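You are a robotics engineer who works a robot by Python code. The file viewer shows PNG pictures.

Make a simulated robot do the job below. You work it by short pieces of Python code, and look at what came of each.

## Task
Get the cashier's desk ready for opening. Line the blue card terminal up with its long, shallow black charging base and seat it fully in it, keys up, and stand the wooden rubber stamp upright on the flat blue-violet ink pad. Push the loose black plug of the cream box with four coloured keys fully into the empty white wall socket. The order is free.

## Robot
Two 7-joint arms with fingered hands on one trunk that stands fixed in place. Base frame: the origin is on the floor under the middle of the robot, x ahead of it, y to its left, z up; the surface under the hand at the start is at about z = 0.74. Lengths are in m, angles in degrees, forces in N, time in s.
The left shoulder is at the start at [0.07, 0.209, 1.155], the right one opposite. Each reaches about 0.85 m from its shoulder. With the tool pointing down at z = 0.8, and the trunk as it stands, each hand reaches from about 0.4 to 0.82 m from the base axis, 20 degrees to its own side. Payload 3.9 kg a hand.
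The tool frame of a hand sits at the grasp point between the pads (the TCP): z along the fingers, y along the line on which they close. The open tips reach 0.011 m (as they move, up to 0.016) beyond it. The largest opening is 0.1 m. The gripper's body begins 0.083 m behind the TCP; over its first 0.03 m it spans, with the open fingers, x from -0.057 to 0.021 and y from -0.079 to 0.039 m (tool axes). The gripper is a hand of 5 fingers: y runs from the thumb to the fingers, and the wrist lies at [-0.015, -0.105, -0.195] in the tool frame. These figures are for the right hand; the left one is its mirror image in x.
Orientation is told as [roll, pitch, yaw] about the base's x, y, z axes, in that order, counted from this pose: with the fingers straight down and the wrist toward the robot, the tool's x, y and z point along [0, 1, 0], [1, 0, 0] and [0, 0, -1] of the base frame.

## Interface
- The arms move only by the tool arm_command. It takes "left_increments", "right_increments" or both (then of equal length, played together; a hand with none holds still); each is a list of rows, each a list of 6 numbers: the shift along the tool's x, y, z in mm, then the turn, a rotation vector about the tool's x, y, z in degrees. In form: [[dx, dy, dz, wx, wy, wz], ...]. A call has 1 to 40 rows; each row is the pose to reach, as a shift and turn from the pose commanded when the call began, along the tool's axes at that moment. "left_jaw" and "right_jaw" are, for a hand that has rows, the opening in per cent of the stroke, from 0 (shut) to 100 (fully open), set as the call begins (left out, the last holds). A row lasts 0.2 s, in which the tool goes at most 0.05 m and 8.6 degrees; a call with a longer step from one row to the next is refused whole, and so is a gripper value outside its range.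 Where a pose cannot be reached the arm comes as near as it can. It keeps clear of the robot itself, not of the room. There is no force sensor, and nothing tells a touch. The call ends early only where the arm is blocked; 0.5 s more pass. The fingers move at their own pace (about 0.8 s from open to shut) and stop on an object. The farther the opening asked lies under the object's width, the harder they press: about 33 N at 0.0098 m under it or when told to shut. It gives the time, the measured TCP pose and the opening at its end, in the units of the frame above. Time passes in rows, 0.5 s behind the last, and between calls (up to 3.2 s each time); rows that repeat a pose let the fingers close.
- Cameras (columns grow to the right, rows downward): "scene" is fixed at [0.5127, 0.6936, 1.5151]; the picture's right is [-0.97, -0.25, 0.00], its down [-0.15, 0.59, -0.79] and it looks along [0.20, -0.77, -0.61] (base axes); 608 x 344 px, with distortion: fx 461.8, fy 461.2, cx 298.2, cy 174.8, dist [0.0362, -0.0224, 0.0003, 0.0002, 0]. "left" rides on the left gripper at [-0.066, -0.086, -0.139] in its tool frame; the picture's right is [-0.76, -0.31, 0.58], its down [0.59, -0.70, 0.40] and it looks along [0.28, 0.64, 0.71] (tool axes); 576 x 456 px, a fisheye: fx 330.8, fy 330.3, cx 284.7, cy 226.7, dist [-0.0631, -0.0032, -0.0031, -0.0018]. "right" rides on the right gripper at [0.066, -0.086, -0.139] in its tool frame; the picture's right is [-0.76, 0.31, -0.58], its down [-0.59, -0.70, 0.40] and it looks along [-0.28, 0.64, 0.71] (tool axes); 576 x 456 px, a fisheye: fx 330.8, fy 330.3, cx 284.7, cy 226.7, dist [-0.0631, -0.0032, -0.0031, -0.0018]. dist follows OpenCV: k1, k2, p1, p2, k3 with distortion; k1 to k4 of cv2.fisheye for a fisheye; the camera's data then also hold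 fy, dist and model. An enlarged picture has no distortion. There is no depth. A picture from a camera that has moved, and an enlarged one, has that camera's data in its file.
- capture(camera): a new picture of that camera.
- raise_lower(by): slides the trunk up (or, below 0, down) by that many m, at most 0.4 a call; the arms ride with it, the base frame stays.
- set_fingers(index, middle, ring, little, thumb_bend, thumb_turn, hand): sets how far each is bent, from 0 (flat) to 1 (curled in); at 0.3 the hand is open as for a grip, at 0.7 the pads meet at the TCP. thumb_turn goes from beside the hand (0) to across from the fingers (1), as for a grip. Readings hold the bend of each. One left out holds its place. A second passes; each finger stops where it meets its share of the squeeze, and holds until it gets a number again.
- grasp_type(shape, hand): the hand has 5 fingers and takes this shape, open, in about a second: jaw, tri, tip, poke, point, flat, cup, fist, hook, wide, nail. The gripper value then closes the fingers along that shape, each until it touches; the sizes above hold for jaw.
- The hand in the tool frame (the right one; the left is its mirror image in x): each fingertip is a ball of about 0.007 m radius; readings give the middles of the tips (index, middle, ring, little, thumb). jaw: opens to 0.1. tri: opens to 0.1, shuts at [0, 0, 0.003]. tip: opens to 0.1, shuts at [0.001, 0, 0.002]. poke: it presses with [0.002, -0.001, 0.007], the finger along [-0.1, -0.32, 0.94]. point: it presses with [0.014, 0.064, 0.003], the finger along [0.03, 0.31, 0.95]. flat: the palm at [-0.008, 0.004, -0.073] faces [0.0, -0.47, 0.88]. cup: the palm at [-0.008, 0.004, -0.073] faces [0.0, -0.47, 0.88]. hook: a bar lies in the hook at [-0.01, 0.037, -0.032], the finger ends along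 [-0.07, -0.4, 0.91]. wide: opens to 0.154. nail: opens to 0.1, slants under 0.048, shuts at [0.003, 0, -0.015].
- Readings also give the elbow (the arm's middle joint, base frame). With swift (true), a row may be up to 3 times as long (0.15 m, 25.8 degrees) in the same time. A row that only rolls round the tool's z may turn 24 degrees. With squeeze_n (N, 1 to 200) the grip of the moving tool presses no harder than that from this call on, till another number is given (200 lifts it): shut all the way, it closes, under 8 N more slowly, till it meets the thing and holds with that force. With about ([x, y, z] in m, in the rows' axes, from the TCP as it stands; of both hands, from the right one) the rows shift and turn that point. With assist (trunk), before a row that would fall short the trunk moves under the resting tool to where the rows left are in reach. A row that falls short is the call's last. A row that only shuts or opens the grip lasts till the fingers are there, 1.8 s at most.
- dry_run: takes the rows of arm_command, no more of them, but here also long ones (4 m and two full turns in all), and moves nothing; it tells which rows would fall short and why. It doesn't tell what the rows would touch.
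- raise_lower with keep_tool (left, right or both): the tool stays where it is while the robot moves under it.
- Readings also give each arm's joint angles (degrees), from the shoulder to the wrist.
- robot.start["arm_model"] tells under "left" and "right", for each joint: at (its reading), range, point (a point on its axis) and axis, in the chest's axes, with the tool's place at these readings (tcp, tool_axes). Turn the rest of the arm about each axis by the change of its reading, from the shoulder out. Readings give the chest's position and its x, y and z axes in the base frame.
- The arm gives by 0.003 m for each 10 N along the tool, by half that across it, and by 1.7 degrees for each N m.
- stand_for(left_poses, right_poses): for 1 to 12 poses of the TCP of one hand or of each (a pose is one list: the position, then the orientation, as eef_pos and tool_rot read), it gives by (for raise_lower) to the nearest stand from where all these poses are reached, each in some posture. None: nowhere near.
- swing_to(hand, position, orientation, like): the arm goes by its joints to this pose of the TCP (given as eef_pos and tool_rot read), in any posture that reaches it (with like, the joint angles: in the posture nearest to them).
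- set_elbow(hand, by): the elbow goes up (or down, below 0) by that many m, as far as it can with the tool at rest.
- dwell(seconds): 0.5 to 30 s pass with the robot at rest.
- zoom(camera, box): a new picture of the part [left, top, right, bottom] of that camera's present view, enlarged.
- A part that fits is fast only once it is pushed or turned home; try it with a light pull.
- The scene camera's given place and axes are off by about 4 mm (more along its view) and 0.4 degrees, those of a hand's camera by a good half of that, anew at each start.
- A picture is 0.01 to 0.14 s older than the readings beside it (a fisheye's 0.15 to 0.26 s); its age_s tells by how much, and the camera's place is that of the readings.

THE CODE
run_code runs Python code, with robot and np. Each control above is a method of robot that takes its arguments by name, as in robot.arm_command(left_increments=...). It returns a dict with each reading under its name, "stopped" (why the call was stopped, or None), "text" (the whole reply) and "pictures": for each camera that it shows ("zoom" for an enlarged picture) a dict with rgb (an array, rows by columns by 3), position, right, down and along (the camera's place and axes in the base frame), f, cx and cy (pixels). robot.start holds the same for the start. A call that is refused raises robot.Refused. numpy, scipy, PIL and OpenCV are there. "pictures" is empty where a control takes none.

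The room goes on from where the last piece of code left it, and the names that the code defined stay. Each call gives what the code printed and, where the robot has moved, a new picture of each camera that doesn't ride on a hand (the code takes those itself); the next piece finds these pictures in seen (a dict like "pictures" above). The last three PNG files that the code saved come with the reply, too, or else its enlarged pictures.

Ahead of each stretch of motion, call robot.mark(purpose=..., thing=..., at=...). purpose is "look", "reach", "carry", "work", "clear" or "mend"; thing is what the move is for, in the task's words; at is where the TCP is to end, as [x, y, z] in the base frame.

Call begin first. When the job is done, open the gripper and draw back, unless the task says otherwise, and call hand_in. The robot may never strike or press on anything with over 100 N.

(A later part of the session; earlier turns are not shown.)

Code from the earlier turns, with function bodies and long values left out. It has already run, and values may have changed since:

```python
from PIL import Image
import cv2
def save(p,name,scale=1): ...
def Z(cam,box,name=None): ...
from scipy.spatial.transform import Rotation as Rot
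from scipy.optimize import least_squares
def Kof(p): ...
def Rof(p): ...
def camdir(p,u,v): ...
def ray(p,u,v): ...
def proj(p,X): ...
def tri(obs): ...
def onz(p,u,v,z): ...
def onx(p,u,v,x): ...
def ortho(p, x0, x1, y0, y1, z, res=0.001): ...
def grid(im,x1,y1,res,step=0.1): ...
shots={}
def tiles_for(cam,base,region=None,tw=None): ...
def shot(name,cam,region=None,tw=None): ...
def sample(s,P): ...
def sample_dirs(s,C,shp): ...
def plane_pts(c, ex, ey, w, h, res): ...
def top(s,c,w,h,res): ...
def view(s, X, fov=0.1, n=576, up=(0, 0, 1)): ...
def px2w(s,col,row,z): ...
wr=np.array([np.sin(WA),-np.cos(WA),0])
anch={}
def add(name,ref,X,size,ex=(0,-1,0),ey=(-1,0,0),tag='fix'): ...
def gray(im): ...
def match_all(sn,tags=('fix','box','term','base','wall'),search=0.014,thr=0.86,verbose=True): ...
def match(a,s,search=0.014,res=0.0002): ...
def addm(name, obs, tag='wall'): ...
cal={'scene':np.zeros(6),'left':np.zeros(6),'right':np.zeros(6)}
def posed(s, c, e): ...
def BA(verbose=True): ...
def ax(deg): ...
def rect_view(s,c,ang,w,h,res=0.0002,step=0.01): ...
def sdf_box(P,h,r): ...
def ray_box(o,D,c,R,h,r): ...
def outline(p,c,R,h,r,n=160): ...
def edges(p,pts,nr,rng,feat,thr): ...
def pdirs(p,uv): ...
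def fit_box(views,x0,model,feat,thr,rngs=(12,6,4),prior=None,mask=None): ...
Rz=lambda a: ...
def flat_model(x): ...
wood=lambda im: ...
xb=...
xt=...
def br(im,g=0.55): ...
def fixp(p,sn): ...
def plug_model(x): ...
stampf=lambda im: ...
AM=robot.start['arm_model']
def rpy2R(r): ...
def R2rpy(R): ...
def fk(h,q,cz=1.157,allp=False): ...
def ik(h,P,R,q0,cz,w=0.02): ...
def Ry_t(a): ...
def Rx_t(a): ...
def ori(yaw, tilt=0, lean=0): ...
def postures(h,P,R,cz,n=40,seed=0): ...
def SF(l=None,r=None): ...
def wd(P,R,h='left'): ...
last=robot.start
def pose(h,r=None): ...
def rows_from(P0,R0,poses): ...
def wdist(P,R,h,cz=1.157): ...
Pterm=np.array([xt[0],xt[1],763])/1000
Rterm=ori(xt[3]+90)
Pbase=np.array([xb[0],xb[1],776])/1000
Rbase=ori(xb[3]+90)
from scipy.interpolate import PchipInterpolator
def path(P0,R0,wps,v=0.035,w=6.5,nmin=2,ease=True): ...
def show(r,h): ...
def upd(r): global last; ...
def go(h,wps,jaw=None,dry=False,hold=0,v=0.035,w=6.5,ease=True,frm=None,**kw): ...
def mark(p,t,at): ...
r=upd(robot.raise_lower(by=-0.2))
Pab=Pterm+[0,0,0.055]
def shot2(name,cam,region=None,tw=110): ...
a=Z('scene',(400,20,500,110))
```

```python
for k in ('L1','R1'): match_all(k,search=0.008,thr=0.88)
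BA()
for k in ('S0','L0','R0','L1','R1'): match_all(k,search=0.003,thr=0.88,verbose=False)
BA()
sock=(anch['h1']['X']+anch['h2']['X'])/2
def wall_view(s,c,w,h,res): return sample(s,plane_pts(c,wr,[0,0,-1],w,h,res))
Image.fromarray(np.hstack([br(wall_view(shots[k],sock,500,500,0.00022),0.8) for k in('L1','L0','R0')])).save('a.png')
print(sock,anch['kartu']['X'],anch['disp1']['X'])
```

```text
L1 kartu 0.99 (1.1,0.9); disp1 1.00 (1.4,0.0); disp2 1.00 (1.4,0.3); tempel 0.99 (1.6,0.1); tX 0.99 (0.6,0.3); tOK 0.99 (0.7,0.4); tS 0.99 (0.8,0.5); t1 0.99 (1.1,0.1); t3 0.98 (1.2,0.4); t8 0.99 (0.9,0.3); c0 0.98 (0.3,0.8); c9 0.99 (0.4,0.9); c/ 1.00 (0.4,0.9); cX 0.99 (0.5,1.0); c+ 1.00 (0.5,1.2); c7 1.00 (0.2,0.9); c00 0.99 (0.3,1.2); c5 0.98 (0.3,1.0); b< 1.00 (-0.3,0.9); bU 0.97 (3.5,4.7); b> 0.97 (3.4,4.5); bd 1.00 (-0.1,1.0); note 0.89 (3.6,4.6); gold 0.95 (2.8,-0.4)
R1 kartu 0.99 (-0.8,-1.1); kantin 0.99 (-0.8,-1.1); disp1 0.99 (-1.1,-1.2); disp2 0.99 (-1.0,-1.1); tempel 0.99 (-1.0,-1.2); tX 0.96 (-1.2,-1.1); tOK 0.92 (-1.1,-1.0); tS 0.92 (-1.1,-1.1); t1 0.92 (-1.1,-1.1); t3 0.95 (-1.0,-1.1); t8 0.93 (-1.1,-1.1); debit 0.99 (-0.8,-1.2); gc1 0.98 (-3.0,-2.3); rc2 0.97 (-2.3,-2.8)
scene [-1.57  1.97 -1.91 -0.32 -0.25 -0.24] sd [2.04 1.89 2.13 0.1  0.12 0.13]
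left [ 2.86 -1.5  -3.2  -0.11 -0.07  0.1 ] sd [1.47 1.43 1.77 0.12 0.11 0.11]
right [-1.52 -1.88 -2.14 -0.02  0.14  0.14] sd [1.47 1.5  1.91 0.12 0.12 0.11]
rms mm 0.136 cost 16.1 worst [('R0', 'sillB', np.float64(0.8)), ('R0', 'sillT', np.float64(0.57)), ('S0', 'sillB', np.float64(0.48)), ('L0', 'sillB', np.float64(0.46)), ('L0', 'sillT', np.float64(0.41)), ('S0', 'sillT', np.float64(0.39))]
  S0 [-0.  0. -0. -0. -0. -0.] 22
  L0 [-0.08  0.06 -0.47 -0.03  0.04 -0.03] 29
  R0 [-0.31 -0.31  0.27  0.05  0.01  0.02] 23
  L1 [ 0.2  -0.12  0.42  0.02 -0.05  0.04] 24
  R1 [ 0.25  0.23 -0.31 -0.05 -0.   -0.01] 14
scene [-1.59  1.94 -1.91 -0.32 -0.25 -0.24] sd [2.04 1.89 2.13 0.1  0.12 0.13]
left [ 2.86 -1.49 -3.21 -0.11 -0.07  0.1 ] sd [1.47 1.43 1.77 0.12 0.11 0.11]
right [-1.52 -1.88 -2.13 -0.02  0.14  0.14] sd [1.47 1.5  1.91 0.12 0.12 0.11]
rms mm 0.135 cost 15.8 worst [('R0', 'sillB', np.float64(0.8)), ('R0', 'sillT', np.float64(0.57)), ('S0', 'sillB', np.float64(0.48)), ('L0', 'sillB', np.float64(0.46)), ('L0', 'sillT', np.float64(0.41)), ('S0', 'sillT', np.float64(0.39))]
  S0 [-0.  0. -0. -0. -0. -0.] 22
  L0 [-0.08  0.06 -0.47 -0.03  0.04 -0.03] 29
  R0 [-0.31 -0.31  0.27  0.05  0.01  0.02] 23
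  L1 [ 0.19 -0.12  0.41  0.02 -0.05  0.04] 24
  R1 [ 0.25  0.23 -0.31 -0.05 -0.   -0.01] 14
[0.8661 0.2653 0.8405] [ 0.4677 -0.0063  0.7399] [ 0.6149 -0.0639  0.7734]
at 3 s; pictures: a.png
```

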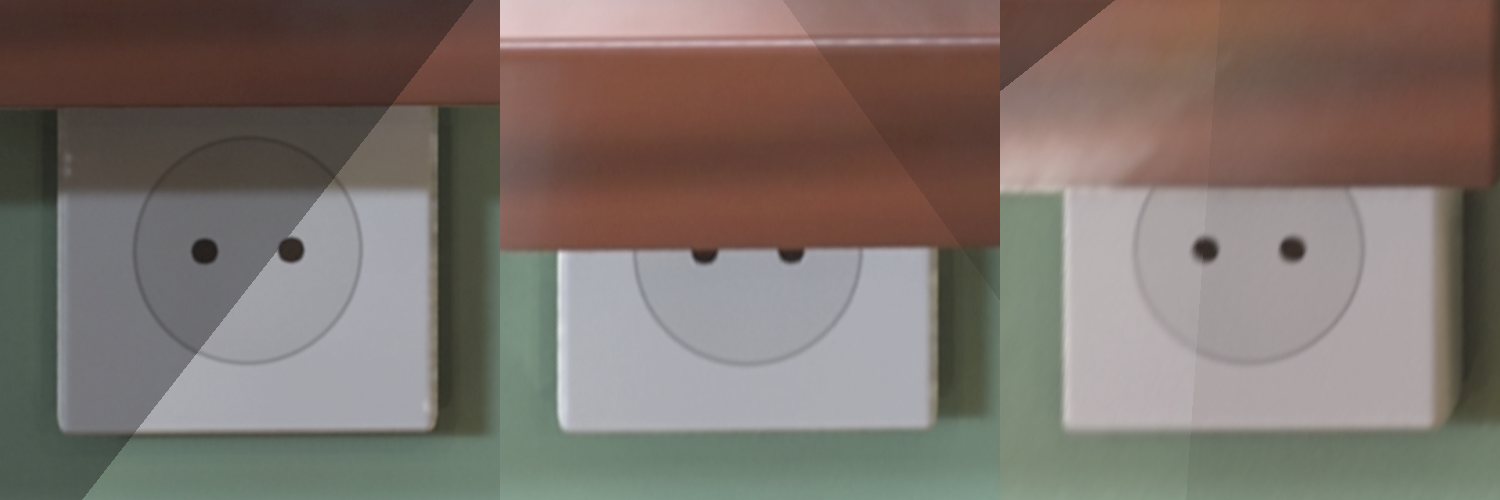

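```python
for n,u in(('h1',204.5),('h2',291)):
    X=sock+wr*(u-249.5)*0.00022+np.array([0,0,-1])*(250.5-249.5)*0.00022
    add(n,'L1',X,0.011,ex=wr,ey=(0,0,-1),tag='wall')
for k in ('R0',): match_all(k,search=0.003,thr=0.88,verbose=False)
BA(False); print(anch['h1']['X'],anch['h2']['X'],list(anch['h1']['obs']))
def zdesk(): return anch['kartu']['X'][2]*1000-0.7
def refit(x,names,fov,rngs=(10,4),thr=2.5):
    c=flat_model(x)[0]; V=[view(shots[k],c,fov,700) for k in names]
    x=np.array(x,float); x[2]=zdesk()
    return fit_box(V,x,flat_model,wood,thr,rngs=rngs,prior=lambda x:np.array([(x[2]-zdesk())/0.3]))
xt,sd,m,im=refit(xt,('R0','L0','S0','R1','L1'),0.26); print(xt,m)
xb,sd,m,im=refit(xb,('R0','L0','S1'),0.28); print(xb,m)
ztop=anch['disp1']['X'][2]; print(ztop)
Rterm=ori(xt[3]+90)
Pterm=np.array([xt[0]/1000,xt[1]/1000,ztop-0.009])+Rterm@[0.006,0.0015,0]
Pab=Pterm+[0,0,0.045]
mark('reach','blue card terminal',Pterm)
r=go('right',[(Pab+[-0.008,-0.03,0.04],ori(6)),(Pab,Rterm)])
s=shot2('R2','right'); save(s['base'],'a.png',1.5)
```

```text
[0.8654 0.2752 0.8401] [0.8673 0.2563 0.8403] ['L1', 'R0']
[591.7779 -33.1128 739.056  -82.5585 210.2325  88.0349  34.3889   8.4594] 0.09357870082630451
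[ 736.0924 -322.9545  738.5793 -137.7395  233.1505  109.1576   27.6372    8.2268] 0.11779011577355003
0.7734483910607319
t 5.0 stopped None | right [0.5949, -0.0285, 0.8096] [-0.4, -0.1, 7.1] open 0.1001 q [129.4, 23.9, 51.1, 99.3, 71.9, 56.4, -125.7] elbow [0.2919, -0.3033, 1.1139] chest [-0.0001, -0.0015, 0.9554]
  tips [[0.0061, 0.0548, -0.0007], [-0.0116, 0.0575, 0.0041], [-0.0275, 0.0573, -0.0007], [-0.044, 0.0528, -0.0216], [0.0001, -0.0584, 0.0037]] bend [0.3, 0.3, 0.3, 0.3, 0.3, 0.98]
  rows 8 err mm [ 2.4 -1.5  0.2] deg [-0.38 -0.15 -0.34]
   ["right joints allow a turn about the tool's z of: [120.0, -30.0]"]
at 5 s; pictures: scene, a.png
```

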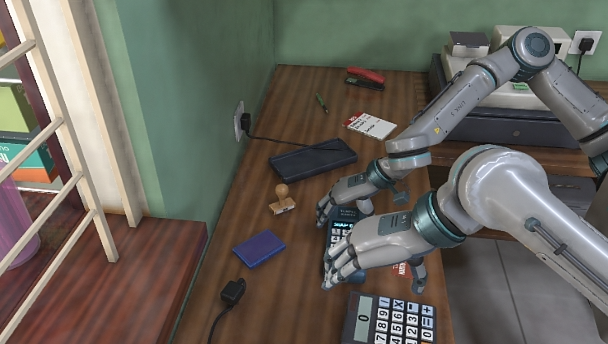

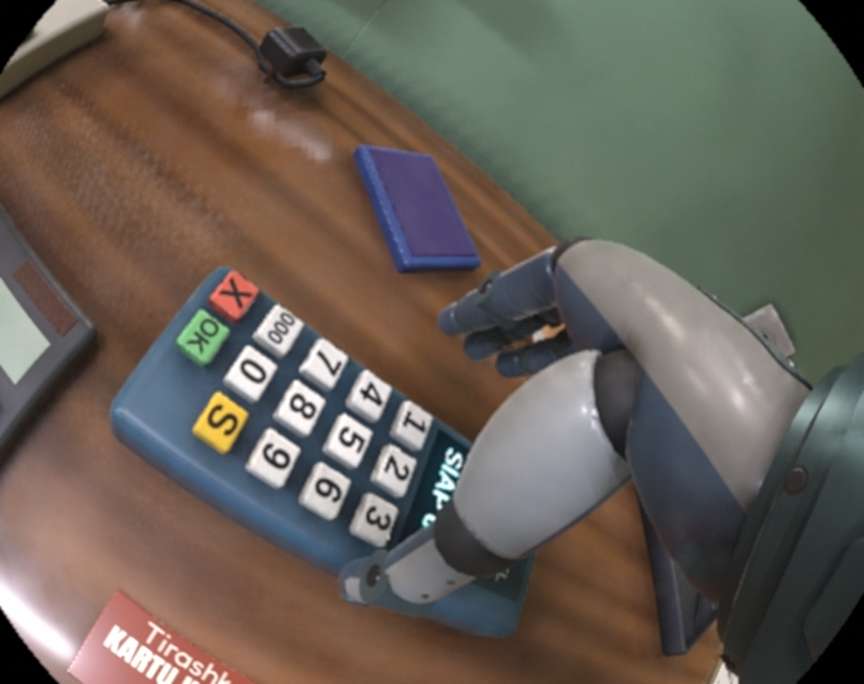

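```python
MNT={}
for h,k in(('left','L0'),('right','R0')):
    P,R=pose(h,robot.start); s=shots[k]; MNT[h]=(R.T@(s['o0']-P),R.T@s['R0']); print(h,MNT[h][0],MNT[h][1].T.round(4).tolist())
# symmetric nominal mount
Mx=np.diag([-1,1,1.]); Rr=(MNT['right'][1]+Mx@MNT['left'][1]@Mx)/2; U,_,Vt=np.linalg.svd(Rr); Rr=U@Vt
tr=(MNT['right'][0]+Mx@MNT['left'][0])/2; MNT={'right':(tr,Rr),'left':(Mx@tr,Mx@Rr@Mx)}; print(tr)
def tcp_of(s,refined=False):
    t,Rm=MNT[s['cam']]; o,Rc=(posed(s,np.zeros(6),s.get('e',np.zeros(6))) if refined else (s['o0'],s['R0']))
    R=Rc@Rm.T; return o-R@t,R
def now(h):
    p=robot.capture(camera=h)['pictures'][h]; return tcp_of({'cam':h,'o0':np.array(p['position']),'R0':Rof(p)})
for k in('R0','R1','R2','L0','L1'):
    P,R=tcp_of(shots[k]); print(k,P,R2rpy(R).round(2))
match_all('R2',search=0.006,thr=0.88); BA()
xt,sd,m,im=refit(xt,('R0','L0','S0','R1','L1','R2'),0.26); print(xt,m,anch['disp1']['X'])
```

```text
left [-0.0654 -0.0865 -0.1385] [[-0.7563, -0.3085, 0.5769], [0.5905, -0.7014, 0.3992], [0.2815, 0.6426, 0.7126]]
right [ 0.0651 -0.0868 -0.138 ] [[-0.7577, 0.3055, -0.5767], [-0.5873, -0.7045, 0.3984], [-0.2846, 0.6406, 0.7132]]
[ 0.0652 -0.0867 -0.1382]
R0 [ 0.5415 -0.1868  1.151 ] [-0.    0.03 -0.03]
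R1 [ 0.5427 -0.185   0.9514] [ 0.   -0.09 -0.  ]
R2 [ 0.5952 -0.0275  0.8082] [-0.25 -0.19  7.15]
L0 [0.516  0.2781 1.2197] [-0.   -0.03  0.07]
L1 [0.5152 0.2779 1.0205] [-0.05 -0.04  0.12]
R2 kartu 0.98 (0.0,-0.1); kantin 0.97 (-0.1,-0.1); tX 0.94 (0.4,0.6); tOK 0.94 (0.4,0.5); tS 0.95 (0.4,0.5); t1 0.97 (-0.2,0.7); t3 0.97 (-0.2,0.6); t8 0.98 (0.1,0.6); b> 0.97 (1.0,0.6); bd 0.99 (1.1,0.7); gold 0.95 (-4.8,1.7)
scene [-1.75  1.77 -1.9  -0.34 -0.24 -0.28] sd [1.99 1.86 1.86 0.09 0.12 0.11]
left [ 3.35 -1.55 -3.19 -0.14 -0.08  0.09] sd [1.41 1.35 1.73 0.1  0.09 0.1 ]
right [-1.55 -2.34 -2.26 -0.12  0.21  0.06] sd [1.37 1.4  1.85 0.11 0.08 0.09]
rms mm 0.125 cost 18.8 worst [('R0', 'sillB', np.float64(0.77)), ('R0', 'sillT', np.float64(0.54)), ('L0', 'sillB', np.float64(0.46)), ('S0', 'sillB', np.float64(0.45)), ('L0', 'sillT', np.float64(0.4)), ('S0', 'sillT', np.float64(0.34))]
  S0 [-0.  0. -0. -0. -0. -0.] 22
  L0 [-0.12  0.06 -0.54 -0.02  0.04 -0.03] 27
  R0 [-0.31 -0.33  0.27  0.07 -0.    0.03] 22
  L1 [ 0.26 -0.12  0.49  0.01 -0.05  0.04] 25
  R1 [ 0.18  0.38 -0.19 -0.06  0.   -0.01] 14
  R2 [ 0.06 -0.15 -0.12 -0.03  0.02 -0.01] 11
[591.7923 -33.6042 738.3201 -82.5355 210.4114  88.154   34.3903   8.4623] 0.09144965997076507 [ 0.6149 -0.0643  0.7727]
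at 5 s; pictures: none, as the robot has not moved
```

```python
tr=np.array([0.0656,-0.0863,-0.1386]); MNT={'right':(tr,Rr),'left':(Mx@tr,Mx@Rr@Mx)}
ztop=anch['disp1']['X'][2]; Rterm=ori(xt[3]+90)
Pterm=np.array([xt[0]/1000,xt[1]/1000,ztop-0.009])+Rterm@[0.006,0.0015,0]
cur=tcp_of(shots['R2'],True); print(cur[0],Pterm)
r=go('right',[(Pterm+[0,0,0.02],Rterm),(Pterm,Rterm)],frm=cur,v=0.02)
print(now('right')[0])
s=shot2('R3','right',(40,120,420,456)); save(s['base'],'a.png',1.5)
a=Z('scene',(295,170,395,250)); save(a,'b.png',1.5)
```

```text
[ 0.5949 -0.0279  0.8081] [ 0.5925 -0.0275  0.7637]
t 6.3 stopped None | right [0.5916, -0.0271, 0.7639] [0.1, -0.1, 7.6] open 0.1001 q [125.6, 23.5, 49.0, 101.0, 66.0, 52.4, -118.4] elbow [0.3033, -0.3015, 1.0998] chest [-0.0001, -0.0013, 0.9554]
  tips [[0.0061, 0.0548, -0.0007], [-0.0116, 0.0575, 0.0041], [-0.0275, 0.0573, -0.0007], [-0.044, 0.0528, -0.0216], [0.0001, -0.0584, 0.0037]] bend [0.3, 0.3, 0.3, 0.3, 0.3, 0.98]
  rows 4 err mm [-0.9  0.4  0.2] deg [ 0.11 -0.09  0.14]
   ["right joints allow a turn about the tool's z of: [120.0, -30.0]"]
[ 0.5916 -0.0271  0.7646]
at 6 s; pictures: scene, a.png, b.png
```

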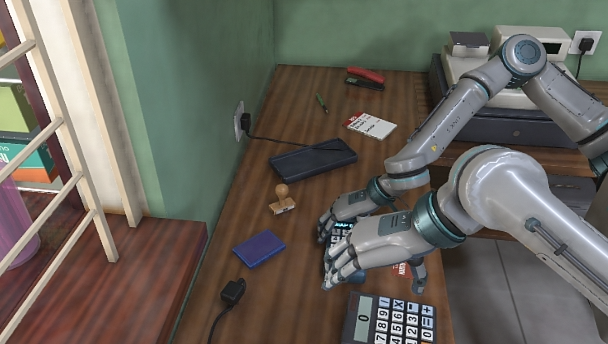

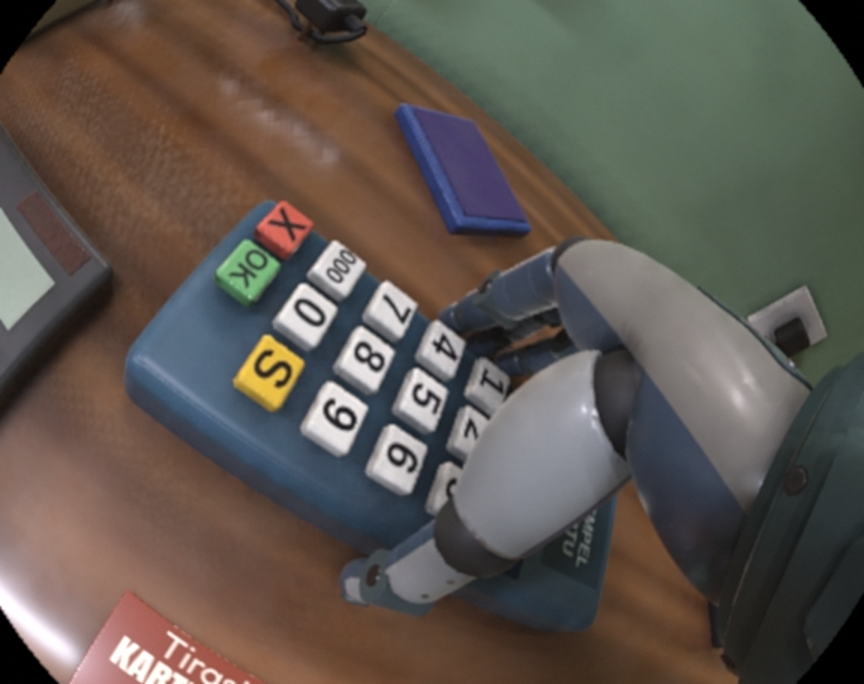

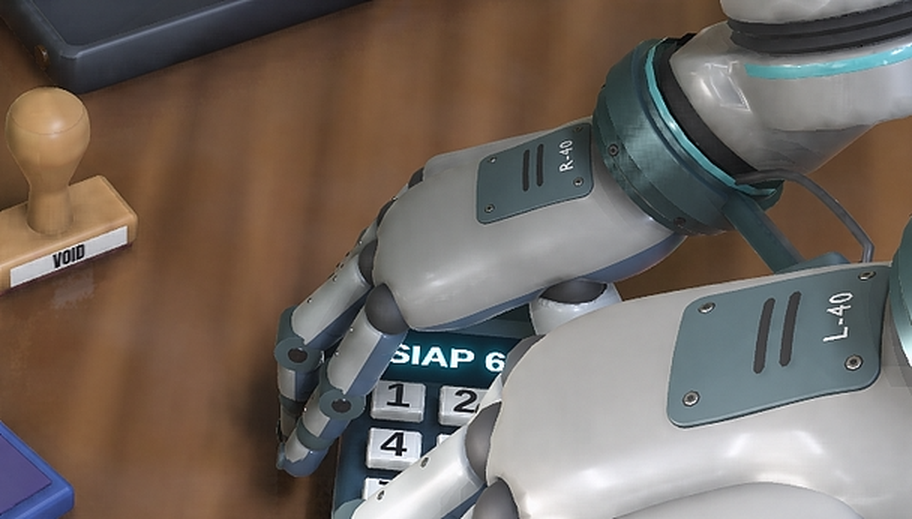

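```python
match_all('R3',search=0.004,thr=0.88); BA(False)
def grip(h,jaw,**kw):
    r=upd(robot.arm_command(**{h+'_increments':[[0]*6],h+'_jaw':jaw},**kw)); show(r,h); return r
r=grip('right',76)
s=shot2('R4','right',(40,120,420,456)); save(s['base'],'a.png',1.5)
a=Z('scene',(305,190,375,250)); save(a,'b.png',1.5)
match_all('R4',tags=('term',),search=0.006,thr=0.85)
for a_ in anch.values(): a_['obs'].pop('R4',None)
```

```text
R3 kartu 0.98 (1.4,-1.2); tX 0.95 (0.4,-2.9); tOK 0.95 (0.5,-2.6); tS 0.96 (0.8,-2.4); t1 0.94 (1.4,-3.3); t8 0.98 (1.0,-2.7)
t 7.4 stopped None | right [0.592, -0.0274, 0.764] [0.1, -0.1, 7.6] open 0.0909 q [125.6, 23.5, 49.0, 101.0, 66.1, 52.4, -118.5] elbow [0.3033, -0.3015, 1.0998] chest [0.0, -0.0014, 0.9554]
  tips [[0.0061, 0.0508, 0.0013], [-0.011, 0.0486, 0.0036], [-0.0269, 0.0494, 0.001], [-0.0429, 0.0456, -0.0177], [0.0003, -0.0525, 0.0033]] bend [0.35, 0.37, 0.37, 0.39, 0.33, 0.98]
R4 tX 0.95 (0.2,-1.0); tOK 0.95 (0.2,-0.9); tS 0.95 (0.3,-0.7); t1 0.95 (0.5,-1.1); t8 0.98 (0.4,-0.9)
at 7 s; pictures: scene, a.png, b.png
```

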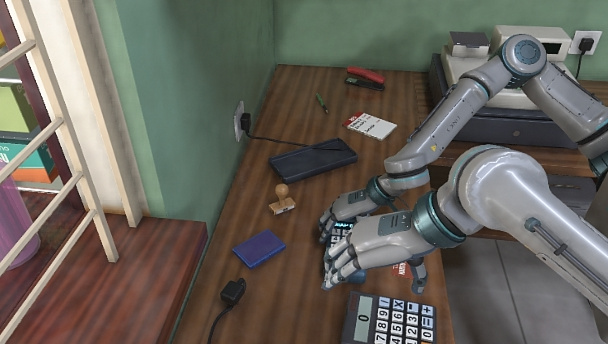

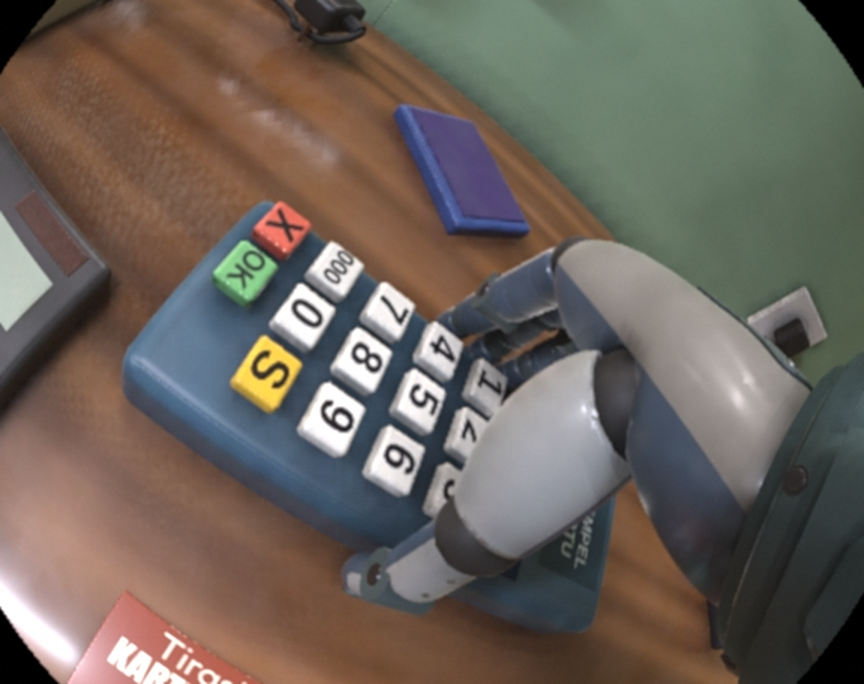

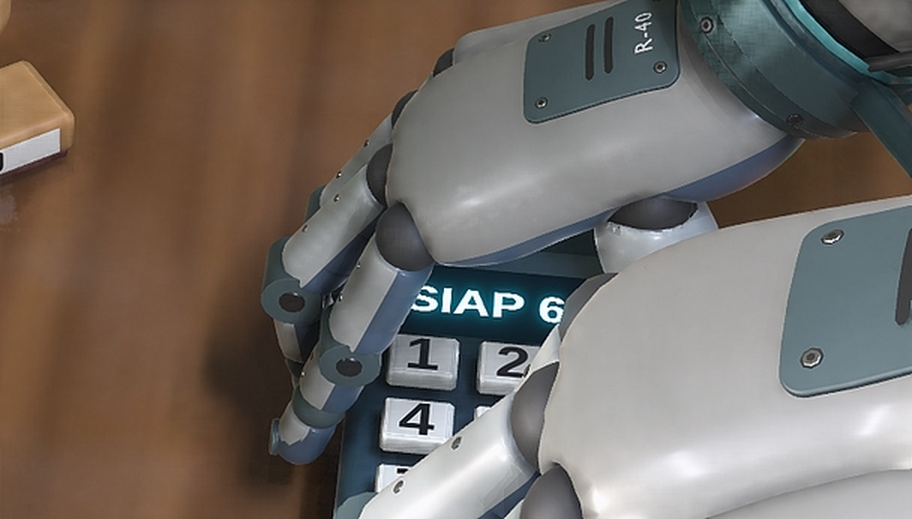

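```python
BA()
Pbase=np.array([xb[0]/1000,xb[1]/1000,0.776])
mark('carry','blue card terminal',Pbase)
P,R=now('right')
r=go('right',[(P+[0,-0.003,0.035],R)],frm=(P,R),v=0.016)
s=shot2('R5','right',(40,120,420,456)); save(s['base'],'a.png',1.5)
a=Z('scene',(295,170,395,250)); save(a,'b.png',1.5)
```

```text
scene [-1.7   1.53 -0.83 -0.32 -0.26 -0.21] sd [1.98 1.85 1.8  0.09 0.12 0.1 ]
left [ 3.22 -1.78 -2.88 -0.07 -0.11  0.09] sd [1.4  1.35 1.71 0.09 0.09 0.1 ]
right [-2.16 -2.66 -2.47 -0.07  0.28  0.13] sd [1.35 1.38 1.85 0.11 0.08 0.09]
rms mm 0.122 cost 28.3 worst [('R0', 'sillB', np.float64(0.76)), ('R0', 'sillT', np.float64(0.52)), ('L0', 'sillB', np.float64(0.45)), ('S0', 'sillB', np.float64(0.45)), ('L0', 'sillT', np.float64(0.38)), ('S0', 'sillT', np.float64(0.33))]
  S0 [-0.  0. -0. -0. -0. -0.] 22
  L0 [-0.04  0.12 -0.46 -0.03  0.05 -0.03] 27
  R0 [-0.35 -0.29  0.34  0.08 -0.01  0.01] 22
  L1 [ 0.17 -0.2   0.41  0.02 -0.05  0.04] 25
  R1 [ 0.38  0.21 -0.24 -0.03  0.02 -0.01] 14
  R2 [ 0.87 -0.5  -0.12 -0.01  0.05 -0.03] 11
  R3 [-0.98  0.47 -0.03 -0.04 -0.03  0.04] 6
t 8.7 stopped None | right [0.59, -0.0302, 0.7986] [0.3, 0.2, 7.7] open 0.0925 q [128.9, 24.8, 50.4, 100.6, 71.1, 54.9, -124.5] elbow [0.2941, -0.3094, 1.1121] chest [0.0011, -0.0001, 0.9567]
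  tips [[0.0055, 0.0494, 0.0024], [-0.0117, 0.0477, 0.0037], [-0.0279, 0.0482, 0.0011], [-0.0434, 0.0455, -0.0159], [0.0005, -0.0492, 0.0034]] bend [0.37, 0.38, 0.38, 0.4, 0.31, 0.98]
  rows 4 err mm [-2.   0.2 -1. ] deg [-0.06  0.32  0.03]
   ["right joints allow a turn about the tool's z of: [120.0, -30.0]"]
at 9 s; pictures: scene, a.png, b.png
```

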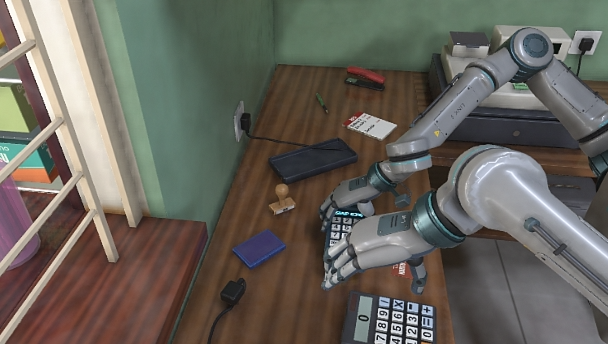

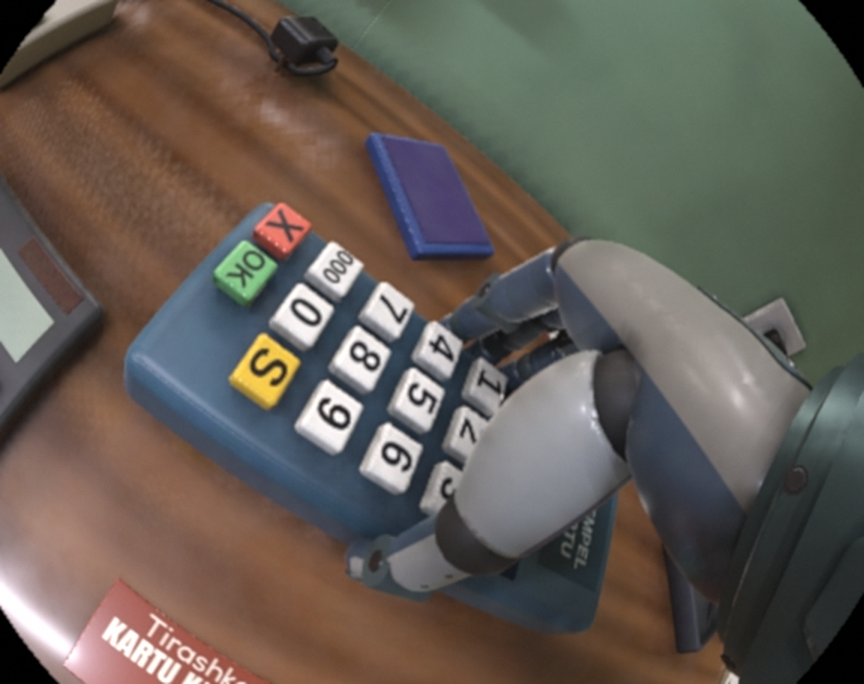

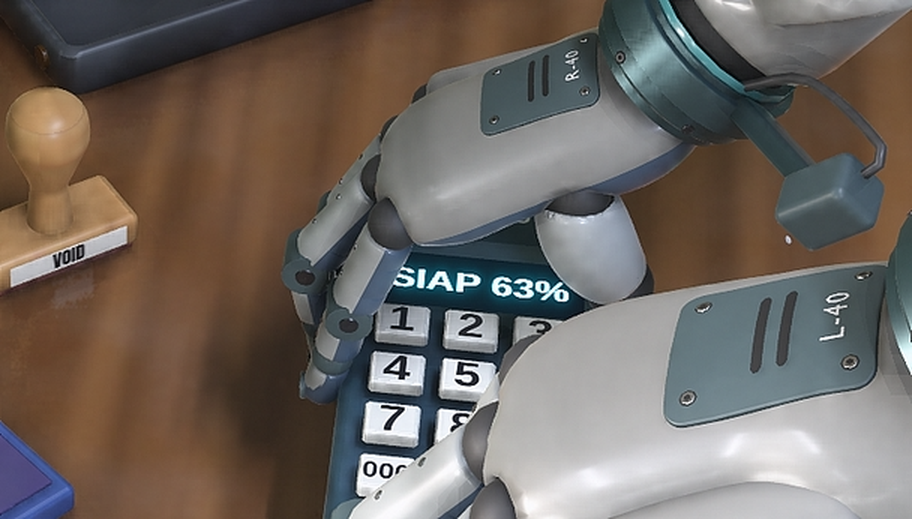

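```python
for n,a_ in anch.items():
    if a_['tag']=='term': a_['obs'].pop('R3',None)
BA(False)
xt,sd,m,im=refit(xt,('R0','L0','S0','R1','L1','R2'),0.26); print(xt,m)
ztop=anch['disp1']['X'][2]; zk=anch['t8']['X'][2]
Tt0=(np.array([xt[0]/1000,xt[1]/1000,ztop]),Rz(xt[3]))   # terminal frame: top face centre, x to the head
k8=Tt0[1].T@(anch['t8']['X']-Tt0[0]); print(k8,Tt0[1].T@(anch['tX']['X']-Tt0[0]),Tt0[1].T@(anch['t3']['X']-Tt0[0]))
LM=[]
for i in range(-2,3):
    for j in(-1,0,1):
        if i==-2 and j==-1: continue
        LM.append((np.array([k8[0]+i*0.0233,j*0.0233,k8[2]]),0.013,'R2' if i<2 else 'R1'))
LM+=[(np.array([0.034,y,0]),0.02,'R1') for y in(-0.02,0,0.02)]+[(np.array([0.077,y,0]),0.022,'R1') for y in(-0.011,0.011)]
def track(LM,Tref,T,sns,search=0.005,res=0.0002,thr=0.85,iters=2,prior=None,verbose=True):
    for it in range(iters):
        obs=[]
        for sn in sns:
            s=shots[sn]
            for l,size,ref in LM:
                w=int(size/res)|1; m=int(search/res)
                Tm=gray(sample(shots[ref],plane_pts(Tref[0]+Tref[1]@l,Tref[1][:,0],-Tref[1][:,1],w,w,res)))
                X=T[0]+T[1]@l; ex,ey=T[1][:,0],-T[1][:,1]
                I=gray(sample(s,plane_pts(X,ex,ey,w+2*m,w+2*m,res)))
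                Rr_=cv2.matchTemplate(I,Tm,cv2.TM_CCOEFF_NORMED); _,mx,_,(j,i)=cv2.minMaxLoc(Rr_)
                if mx<thr or not(0<i<2*m and 0<j<2*m) or I[i:i+w,j:j+w].std()<3: continue
                sp=lambda a_,b_,c_:0.5*(a_-c_)/(a_-2*b_+c_)
                P=X+res*((j-m+sp(*Rr_[i,j-1:j+2]))*ex+(i-m+sp(*Rr_[i-1:i+2,j]))*ey)
                d=P-s['o']; obs.append((l,s['o'],d/np.linalg.norm(d),sn))
        L=np.array([o[0] for o in obs]);O=np.array([o[1] for o in obs]);D=np.array([o[2] for o in obs])
        def un(x): return T[0]+x[:3]/1000,Rot.from_rotvec(np.radians(x[3:])).as_matrix()@T[1]
        def f(x):
            c,R=un(x); return np.r_[np.cross(L@R.T+c-O,D).ravel()*1000/0.1,x/[10,10,10,5,5,5]]
        sol=least_squares(f,np.zeros(6),loss='soft_l1'); T=un(sol.x); search=0.002
    if verbose: print('n',[(sn,sum(o[3]==sn for o in obs)) for sn in sns],'rms',(np.sqrt((sol.fun[:-6]**2).mean())*0.1).round(3),'sd',np.sqrt(np.diag(np.linalg.inv(sol.jac.T@sol.jac))).round(2))
    return T
def rel(A,B): return A[1].T@(B[0]-A[0]),A[1].T@B[1]
def comp(A,B): return A[0]+A[1]@B[0],A[1]@B[1]
def inv(A): return -A[1].T@A[0],A[1].T
def eul(R): return Rot.from_matrix(R).as_euler('ZYX',degrees=True).round(2)
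T3=track(LM,Tt0,Tt0,['R3']); print('R3',(T3[0]-Tt0[0])*1000,eul(T3[1]))
T4=track(LM,Tt0,Tt0,['R4']); print('R4',(T4[0]-Tt0[0])*1000,eul(T4[1]))
G4=rel(tcp_of(shots['R4']),T4)
T5=track(LM,Tt0,comp(tcp_of(shots['R5']),G4),['R5']); print('R5',(T5[0]-Tt0[0])*1000,eul(T5[1]))
G5=rel(tcp_of(shots['R5']),T5); print(G4[0],G5[0],eul(G4[1]),eul(G5[1]))
```

```text
[592.6424 -33.7667 738.6588 -82.555  210.2592  88.0675  34.4422   8.4105] 0.09150366383605268
[-0.0429  0.0023  0.0084] [-0.0897  0.025   0.0084] [ 0.0037 -0.0217  0.0085]
n [('R3', 13)] rms 0.033 sd [0.09 0.04 0.11 0.08 0.17 0.05]
R3 [0.4455 0.3964 1.2538] [-82.52   0.02  -0.05]
n [('R4', 13)] rms 0.033 sd [0.09 0.04 0.11 0.08 0.17 0.05]
R4 [ 0.6895 -0.146   1.1423] [-82.55  -0.    -0.1 ]
n [('R5', 13)] rms 0.033 sd [0.09 0.04 0.11 0.08 0.17 0.05]
R5 [ 0.6842 -2.3419 34.7871] [-83.29  -1.08   0.1 ]
[-0.0066  0.0005 -0.0097] [-0.0063  0.0011 -0.009 ] [-179.78    0.32  179.78] [-179.03    1.26 -179.75]
at 9 s; pictures: none, as the robot has not moved
```

```python
xb,sd,m,im=refit(xb,('R0','L0','S1'),0.28); print(xb,m)
zfloor=zdesk()/1000+0.0125
Tgoal=(np.array([xb[0]/1000,xb[1]/1000,zfloor+0.0338]),Rz(xb[3]))
Hgoal=comp(Tgoal,inv(G5)); print(Hgoal[0],R2rpy(Hgoal[1]))
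cur=now('right')
wps=[(np.array([0.602,-0.10,0.835]),ori(-2)),(np.array([0.675,-0.25,0.842]),ori(-30)),(Hgoal[0]+[0,0,0.034],Hgoal[1])]
ps=go('right',wps,frm=cur,dry=True,v=0.032)
# clearance of the terminal from the stamp's knob along the way
print([round(float(sdf_box(rel(comp(comp(p,G5),(np.array([0,0,-0.017]),np.eye(3))),(np.array([0.7672,-0.119,0.80]),np.eye(3)))[0],np.array([.105,.044,.017]),0.005))-0.016,3) for p in ps])
```

```text
[ 737.4362 -324.6341  737.6864 -137.7394  233.5254  109.3366   27.2487    7.7099] 0.1565134633242267
[ 0.7414 -0.3194  0.7762] [  1.2688   0.2261 -46.7669]
12 rows: every row is in reach
right fingertips at the last pose, as now bent (base frame): [[0.779, -0.351, 0.808], [0.765, -0.361, 0.806], [0.753, -0.373, 0.809], [0.74, -0.382, 0.825], [0.707, -0.282, 0.807]]
[0.107, 0.109, 0.105, 0.093, 0.071, 0.043, 0.032, 0.045, 0.055, 0.06, 0.078, 0.09]
at 9 s; pictures: scene
```

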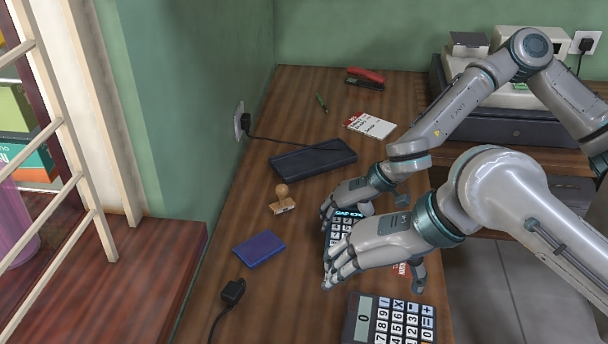

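```python
anch['gold']['obs'].pop('R2',None); anch['gold']['obs'].pop('L1',None); BA(False)
xb,sd,m,im=refit(xb,('R0','L0','S1'),0.28); print(xb,m)
zfloor=zdesk()/1000+0.0125
Tgoal=(np.array([xb[0]/1000,xb[1]/1000,zfloor+0.0338]),Rz(xb[3])); Hgoal=comp(Tgoal,inv(G5))
wps[-1]=(Hgoal[0]+[0,0,0.034],Hgoal[1])
mark('carry','blue card terminal',Hgoal[0])
r=go('right',wps,frm=cur,v=0.032)
s=shot2('R6','right'); save(s['base'],'a.png',1.5)
s=shot2('S2','scene',(255,105,385,195),100)
a=Z('scene',(255,110,385,190)); save(a,'b.png',2)
```

```text
[ 737.5167 -324.6669  738.376  -137.7468  233.3671  108.9288   25.9774    6.2831] 0.1428039105515152
t 11.6 stopped None | right [0.7403, -0.3195, 0.8102] [1.1, 0.3, -46.4] open 0.0925 q [116.1, 23.6, 39.4, 51.6, 78.9, 71.9, -128.2] elbow [0.3222, -0.3085, 1.0518] chest [0.001, -0.0002, 0.9567]
  tips [[0.0075, 0.0494, 0.0023], [-0.0117, 0.0477, 0.0037], [-0.0275, 0.048, 0.0011], [-0.0434, 0.0455, -0.0159], [-0.0011, -0.0493, 0.0041]] bend [0.37, 0.38, 0.37, 0.4, 0.31, 0.99]
  rows 12 err mm [-1.2 -0.1 -0. ] deg [-0.06  0.17  0.38]
   ["right joints allow a turn about the tool's z of: [20.0, -40.0]"]
at 12 s; pictures: scene, a.png, b.png
```

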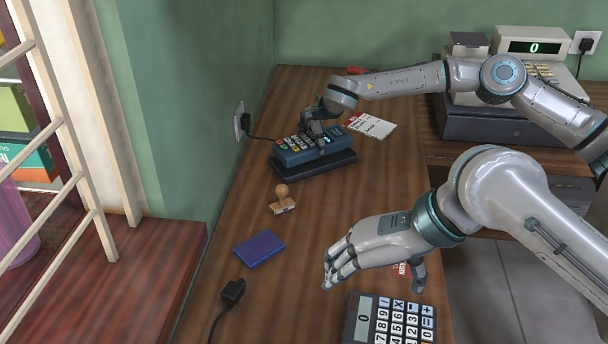

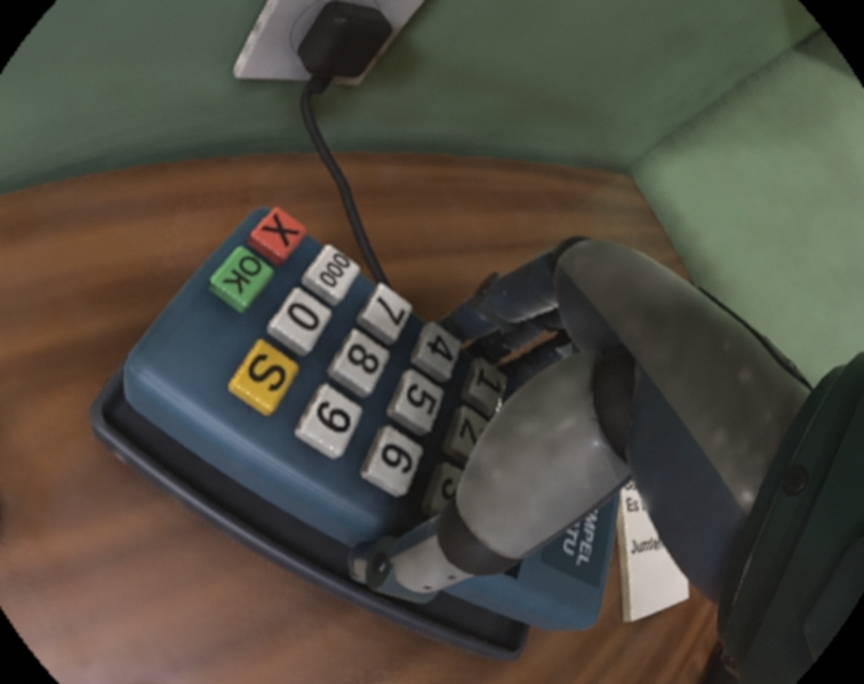

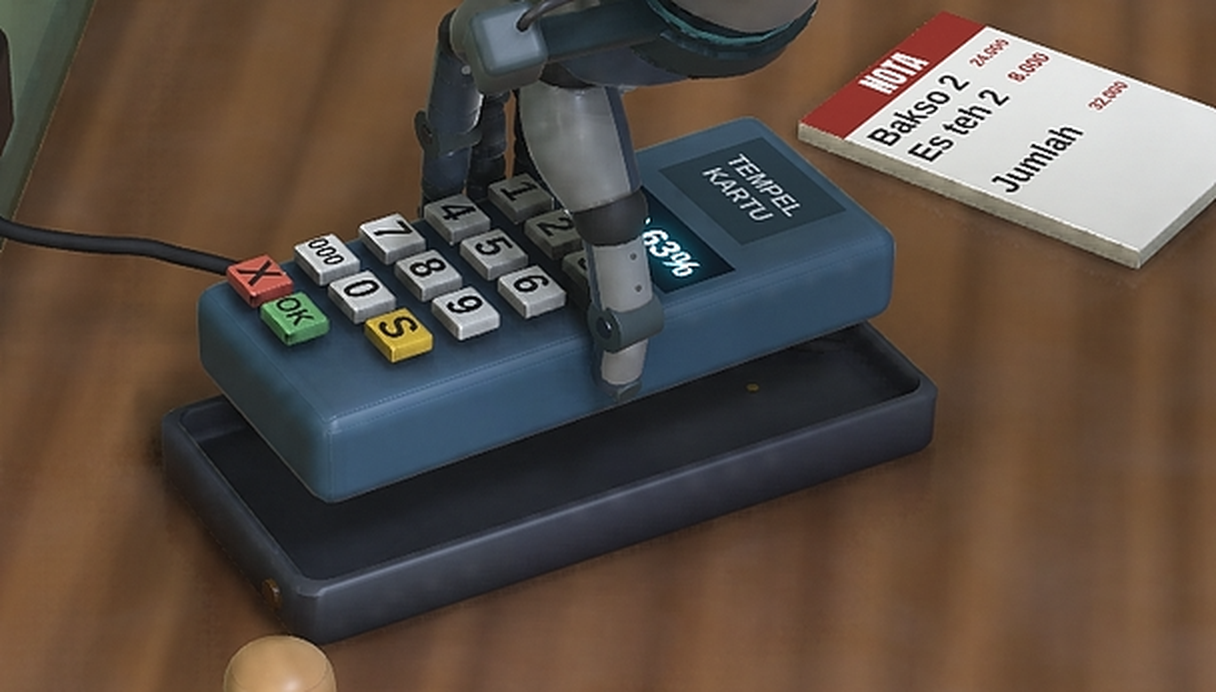

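```python
H6=tcp_of(shots['R6'])
T6h=track(LM,Tt0,comp(H6,G5),['R6']); print('hand',(Tgoal[1].T@(T6h[0]-Tgoal[0]))*1000,eul(T6h[1]))
T6s=track(LM,Tt0,T6h,['S2']); print('scene',(Tgoal[1].T@(T6s[0]-Tgoal[0]))*1000,eul(T6s[1]))
T6=track(LM,Tt0,T6h,['R6','S2']); print('both',(Tgoal[1].T@(T6[0]-Tgoal[0]))*1000,eul(T6[1]))
G6=rel(H6,T6h); print(G6[0],eul(G6[1]))
zr=zdesk()/1000+0.0242
for k,n in(('R6','a'),('S2','b'),('R0','c')):
    Image.fromarray(rect_view(shots[k],[xb[0]/1000,xb[1]/1000,zr],xb[3],1300,650)).save(n+'.png')
```

```text
n [('R6', 13)] rms 0.038 sd [0.05 0.08 0.11 0.16 0.11 0.05]
hand [ 1.6026  1.3903 33.0166] [-136.4    -0.85   -0.06]
n [('S2', 15)] rms 0.04 sd [0.2  0.87 0.59 0.1  0.09 0.07]
scene [-0.4507  2.9736 31.8744] [-136.45   -0.69    0.08]
n [('R6', 10), ('S2', 15)] rms 0.704 sd [0.06 0.18 0.14 0.1  0.09 0.08]
both [ 0.461   4.3309 30.7944] [-136.41   -0.76    0.2 ]
[-0.0067  0.0012 -0.0087] [ 179.87    2.01 -179.73]
at 12 s; pictures: a.png, b.png, c.png
```

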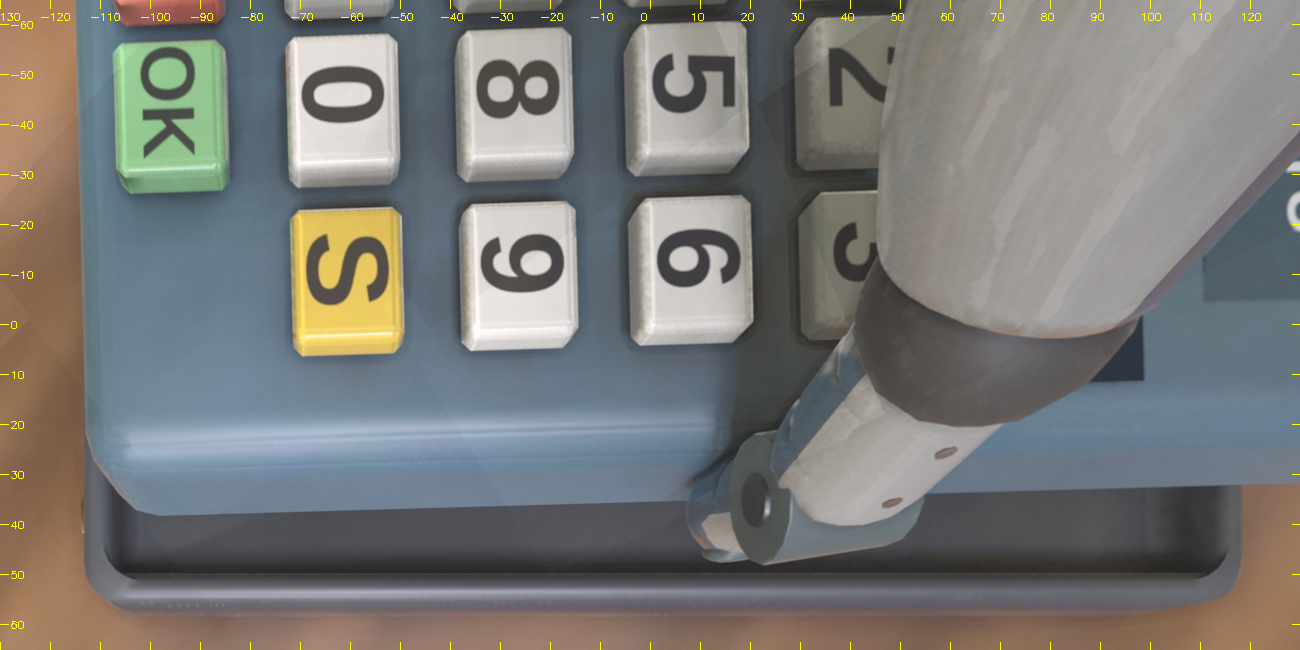

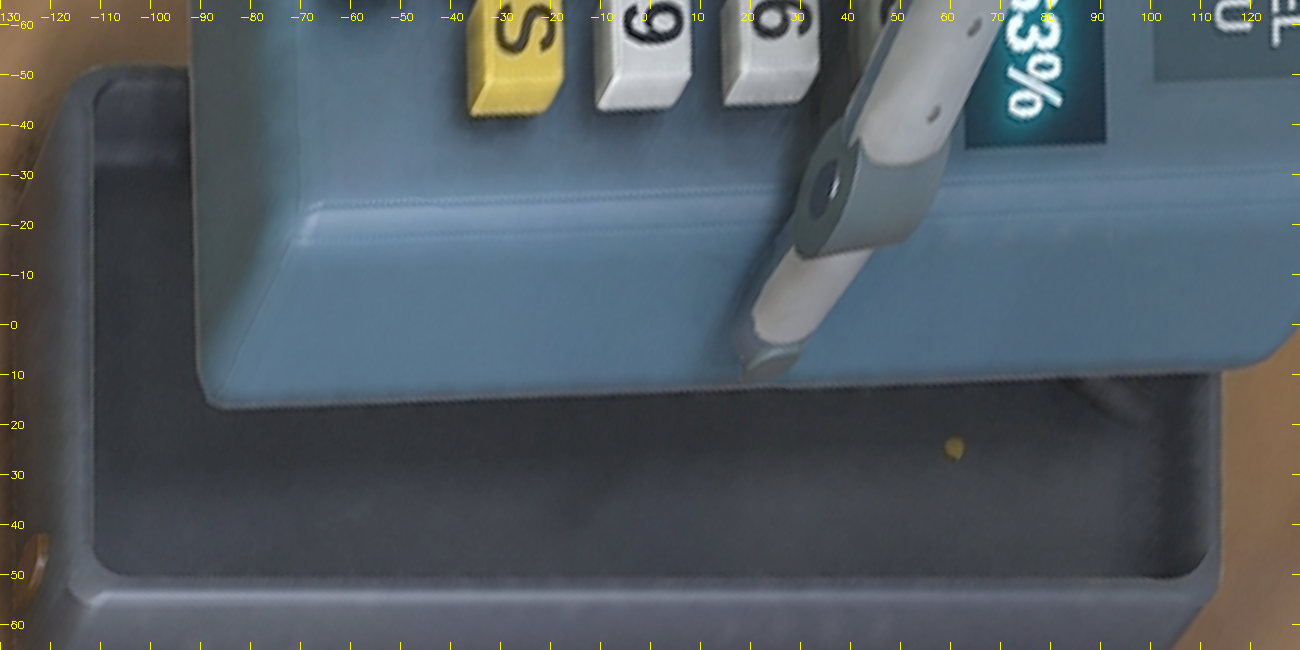

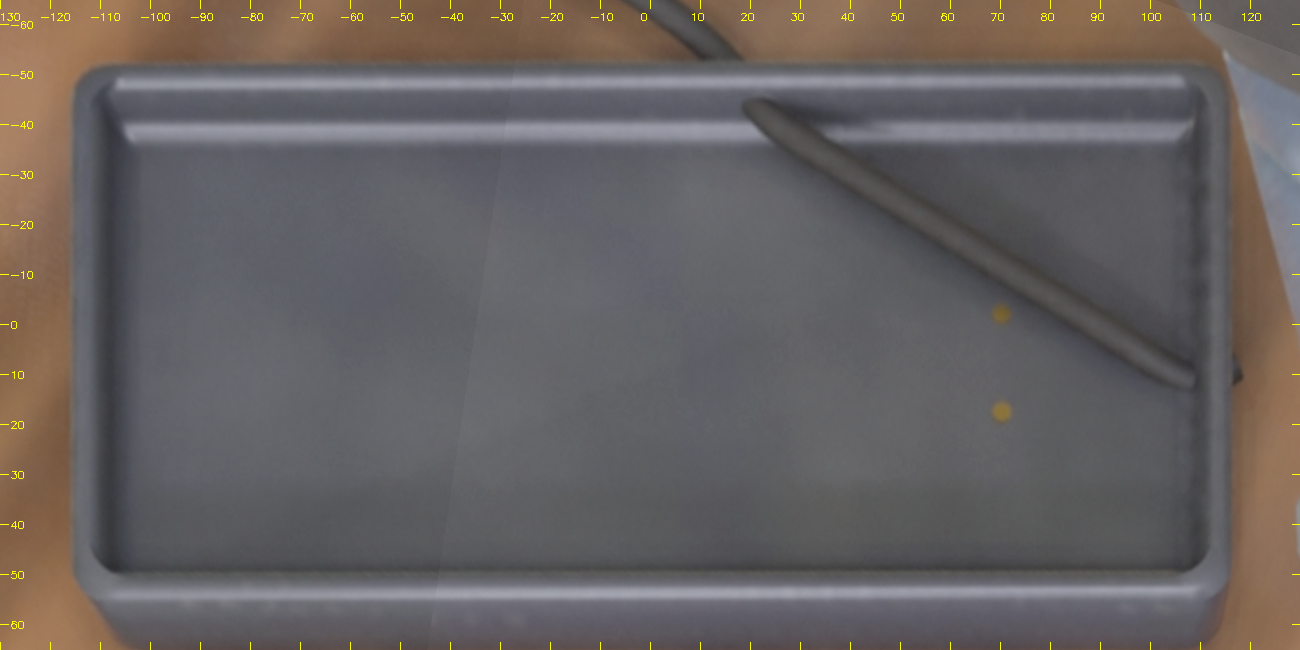

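```python
Tg6=(Tgoal[0]+Tgoal[1]@[0.0025,-0.0023,0.0008],Rz(xb[3]+0.3))
Hg=comp(Tg6,inv(G6)); print(Hg[0],R2rpy(Hg[1]),(Hg[0]-H6[0])*1000)
ps=[(H6[0]+(Hg[0]-H6[0])*[0.7,0.7,0]+[0,0,-0.006],H6[1]@Rot.from_rotvec(0.7*Rot.from_matrix(H6[1].T@Hg[1]).as_rotvec()).as_matrix())]
ps+=[(Hg[0]+[0,0,dz],Hg[1]) for dz in(0.019,0.012,0.006,0.001,-0.002)]
mark('carry','blue card terminal',Hg[0])
r=upd(robot.arm_command(right_increments=rows_from(*H6,ps))); show(r,'right')
s=shot2('R7','right',(20,110,450,456)); save(s['base'],'a.png',1.5)
s=shot2('S3','scene',(255,115,375,190),100)
a=Z('scene',(255,110,385,190)); save(a,'b.png',2)
H7=tcp_of(shots['R7']); print('tcp-goal',(H7[0]-Hg[0])*1000)
T7h=track(LM,Tt0,comp(H7,G6),['R7']); print('hand',(Tg6[1].T@(T7h[0]-Tg6[0]))*1000,eul(T7h[1]))
T7s=track(LM,Tt0,T7h,['S3']); print('scene',(Tgoal[1].T@(T7s[0]-Tgoal[0]))*1000,eul(T7s[1]))
G7=rel(H7,T7h); print(G7[0],eul(G7[1]))
```

```text
[ 0.7384 -0.319   0.7774] [  2.0069   0.2783 -47.5803] [ -2.9441   2.1323 -32.1155]
t 13.3 stopped None | right [0.7394, -0.3165, 0.7827] [2.1, -0.7, -47.7] open 0.0921 q [114.6, 24.3, 38.6, 54.9, 76.4, 68.6, -120.8] elbow [0.3252, -0.3104, 1.0479] chest [-0.0014, 0.0001, 0.9564]
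  tips [[0.006, 0.0497, 0.0021], [-0.0117, 0.0477, 0.0037], [-0.0275, 0.048, 0.0011], [-0.0434, 0.0436, -0.0166], [-0.0004, -0.0499, 0.0038]] bend [0.37, 0.38, 0.38, 0.41, 0.31, 0.98]
tcp-goal [0.8571 0.027  4.3043]
n [('R7', 13)] rms 0.046 sd [0.05 0.08 0.11 0.17 0.11 0.06]
hand [-1.2652  0.2106  4.8256] [-138.31   -1.99    1.35]
n [('S3', 14)] rms 0.036 sd [0.2  0.86 0.61 0.1  0.09 0.08]
scene [-0.7814 -0.5816  3.8752] [-138.7    -1.78    1.31]
[-0.006   0.0011 -0.0092] [-179.46    4.09 -179.42]
at 13 s; pictures: scene, a.png, b.png
```

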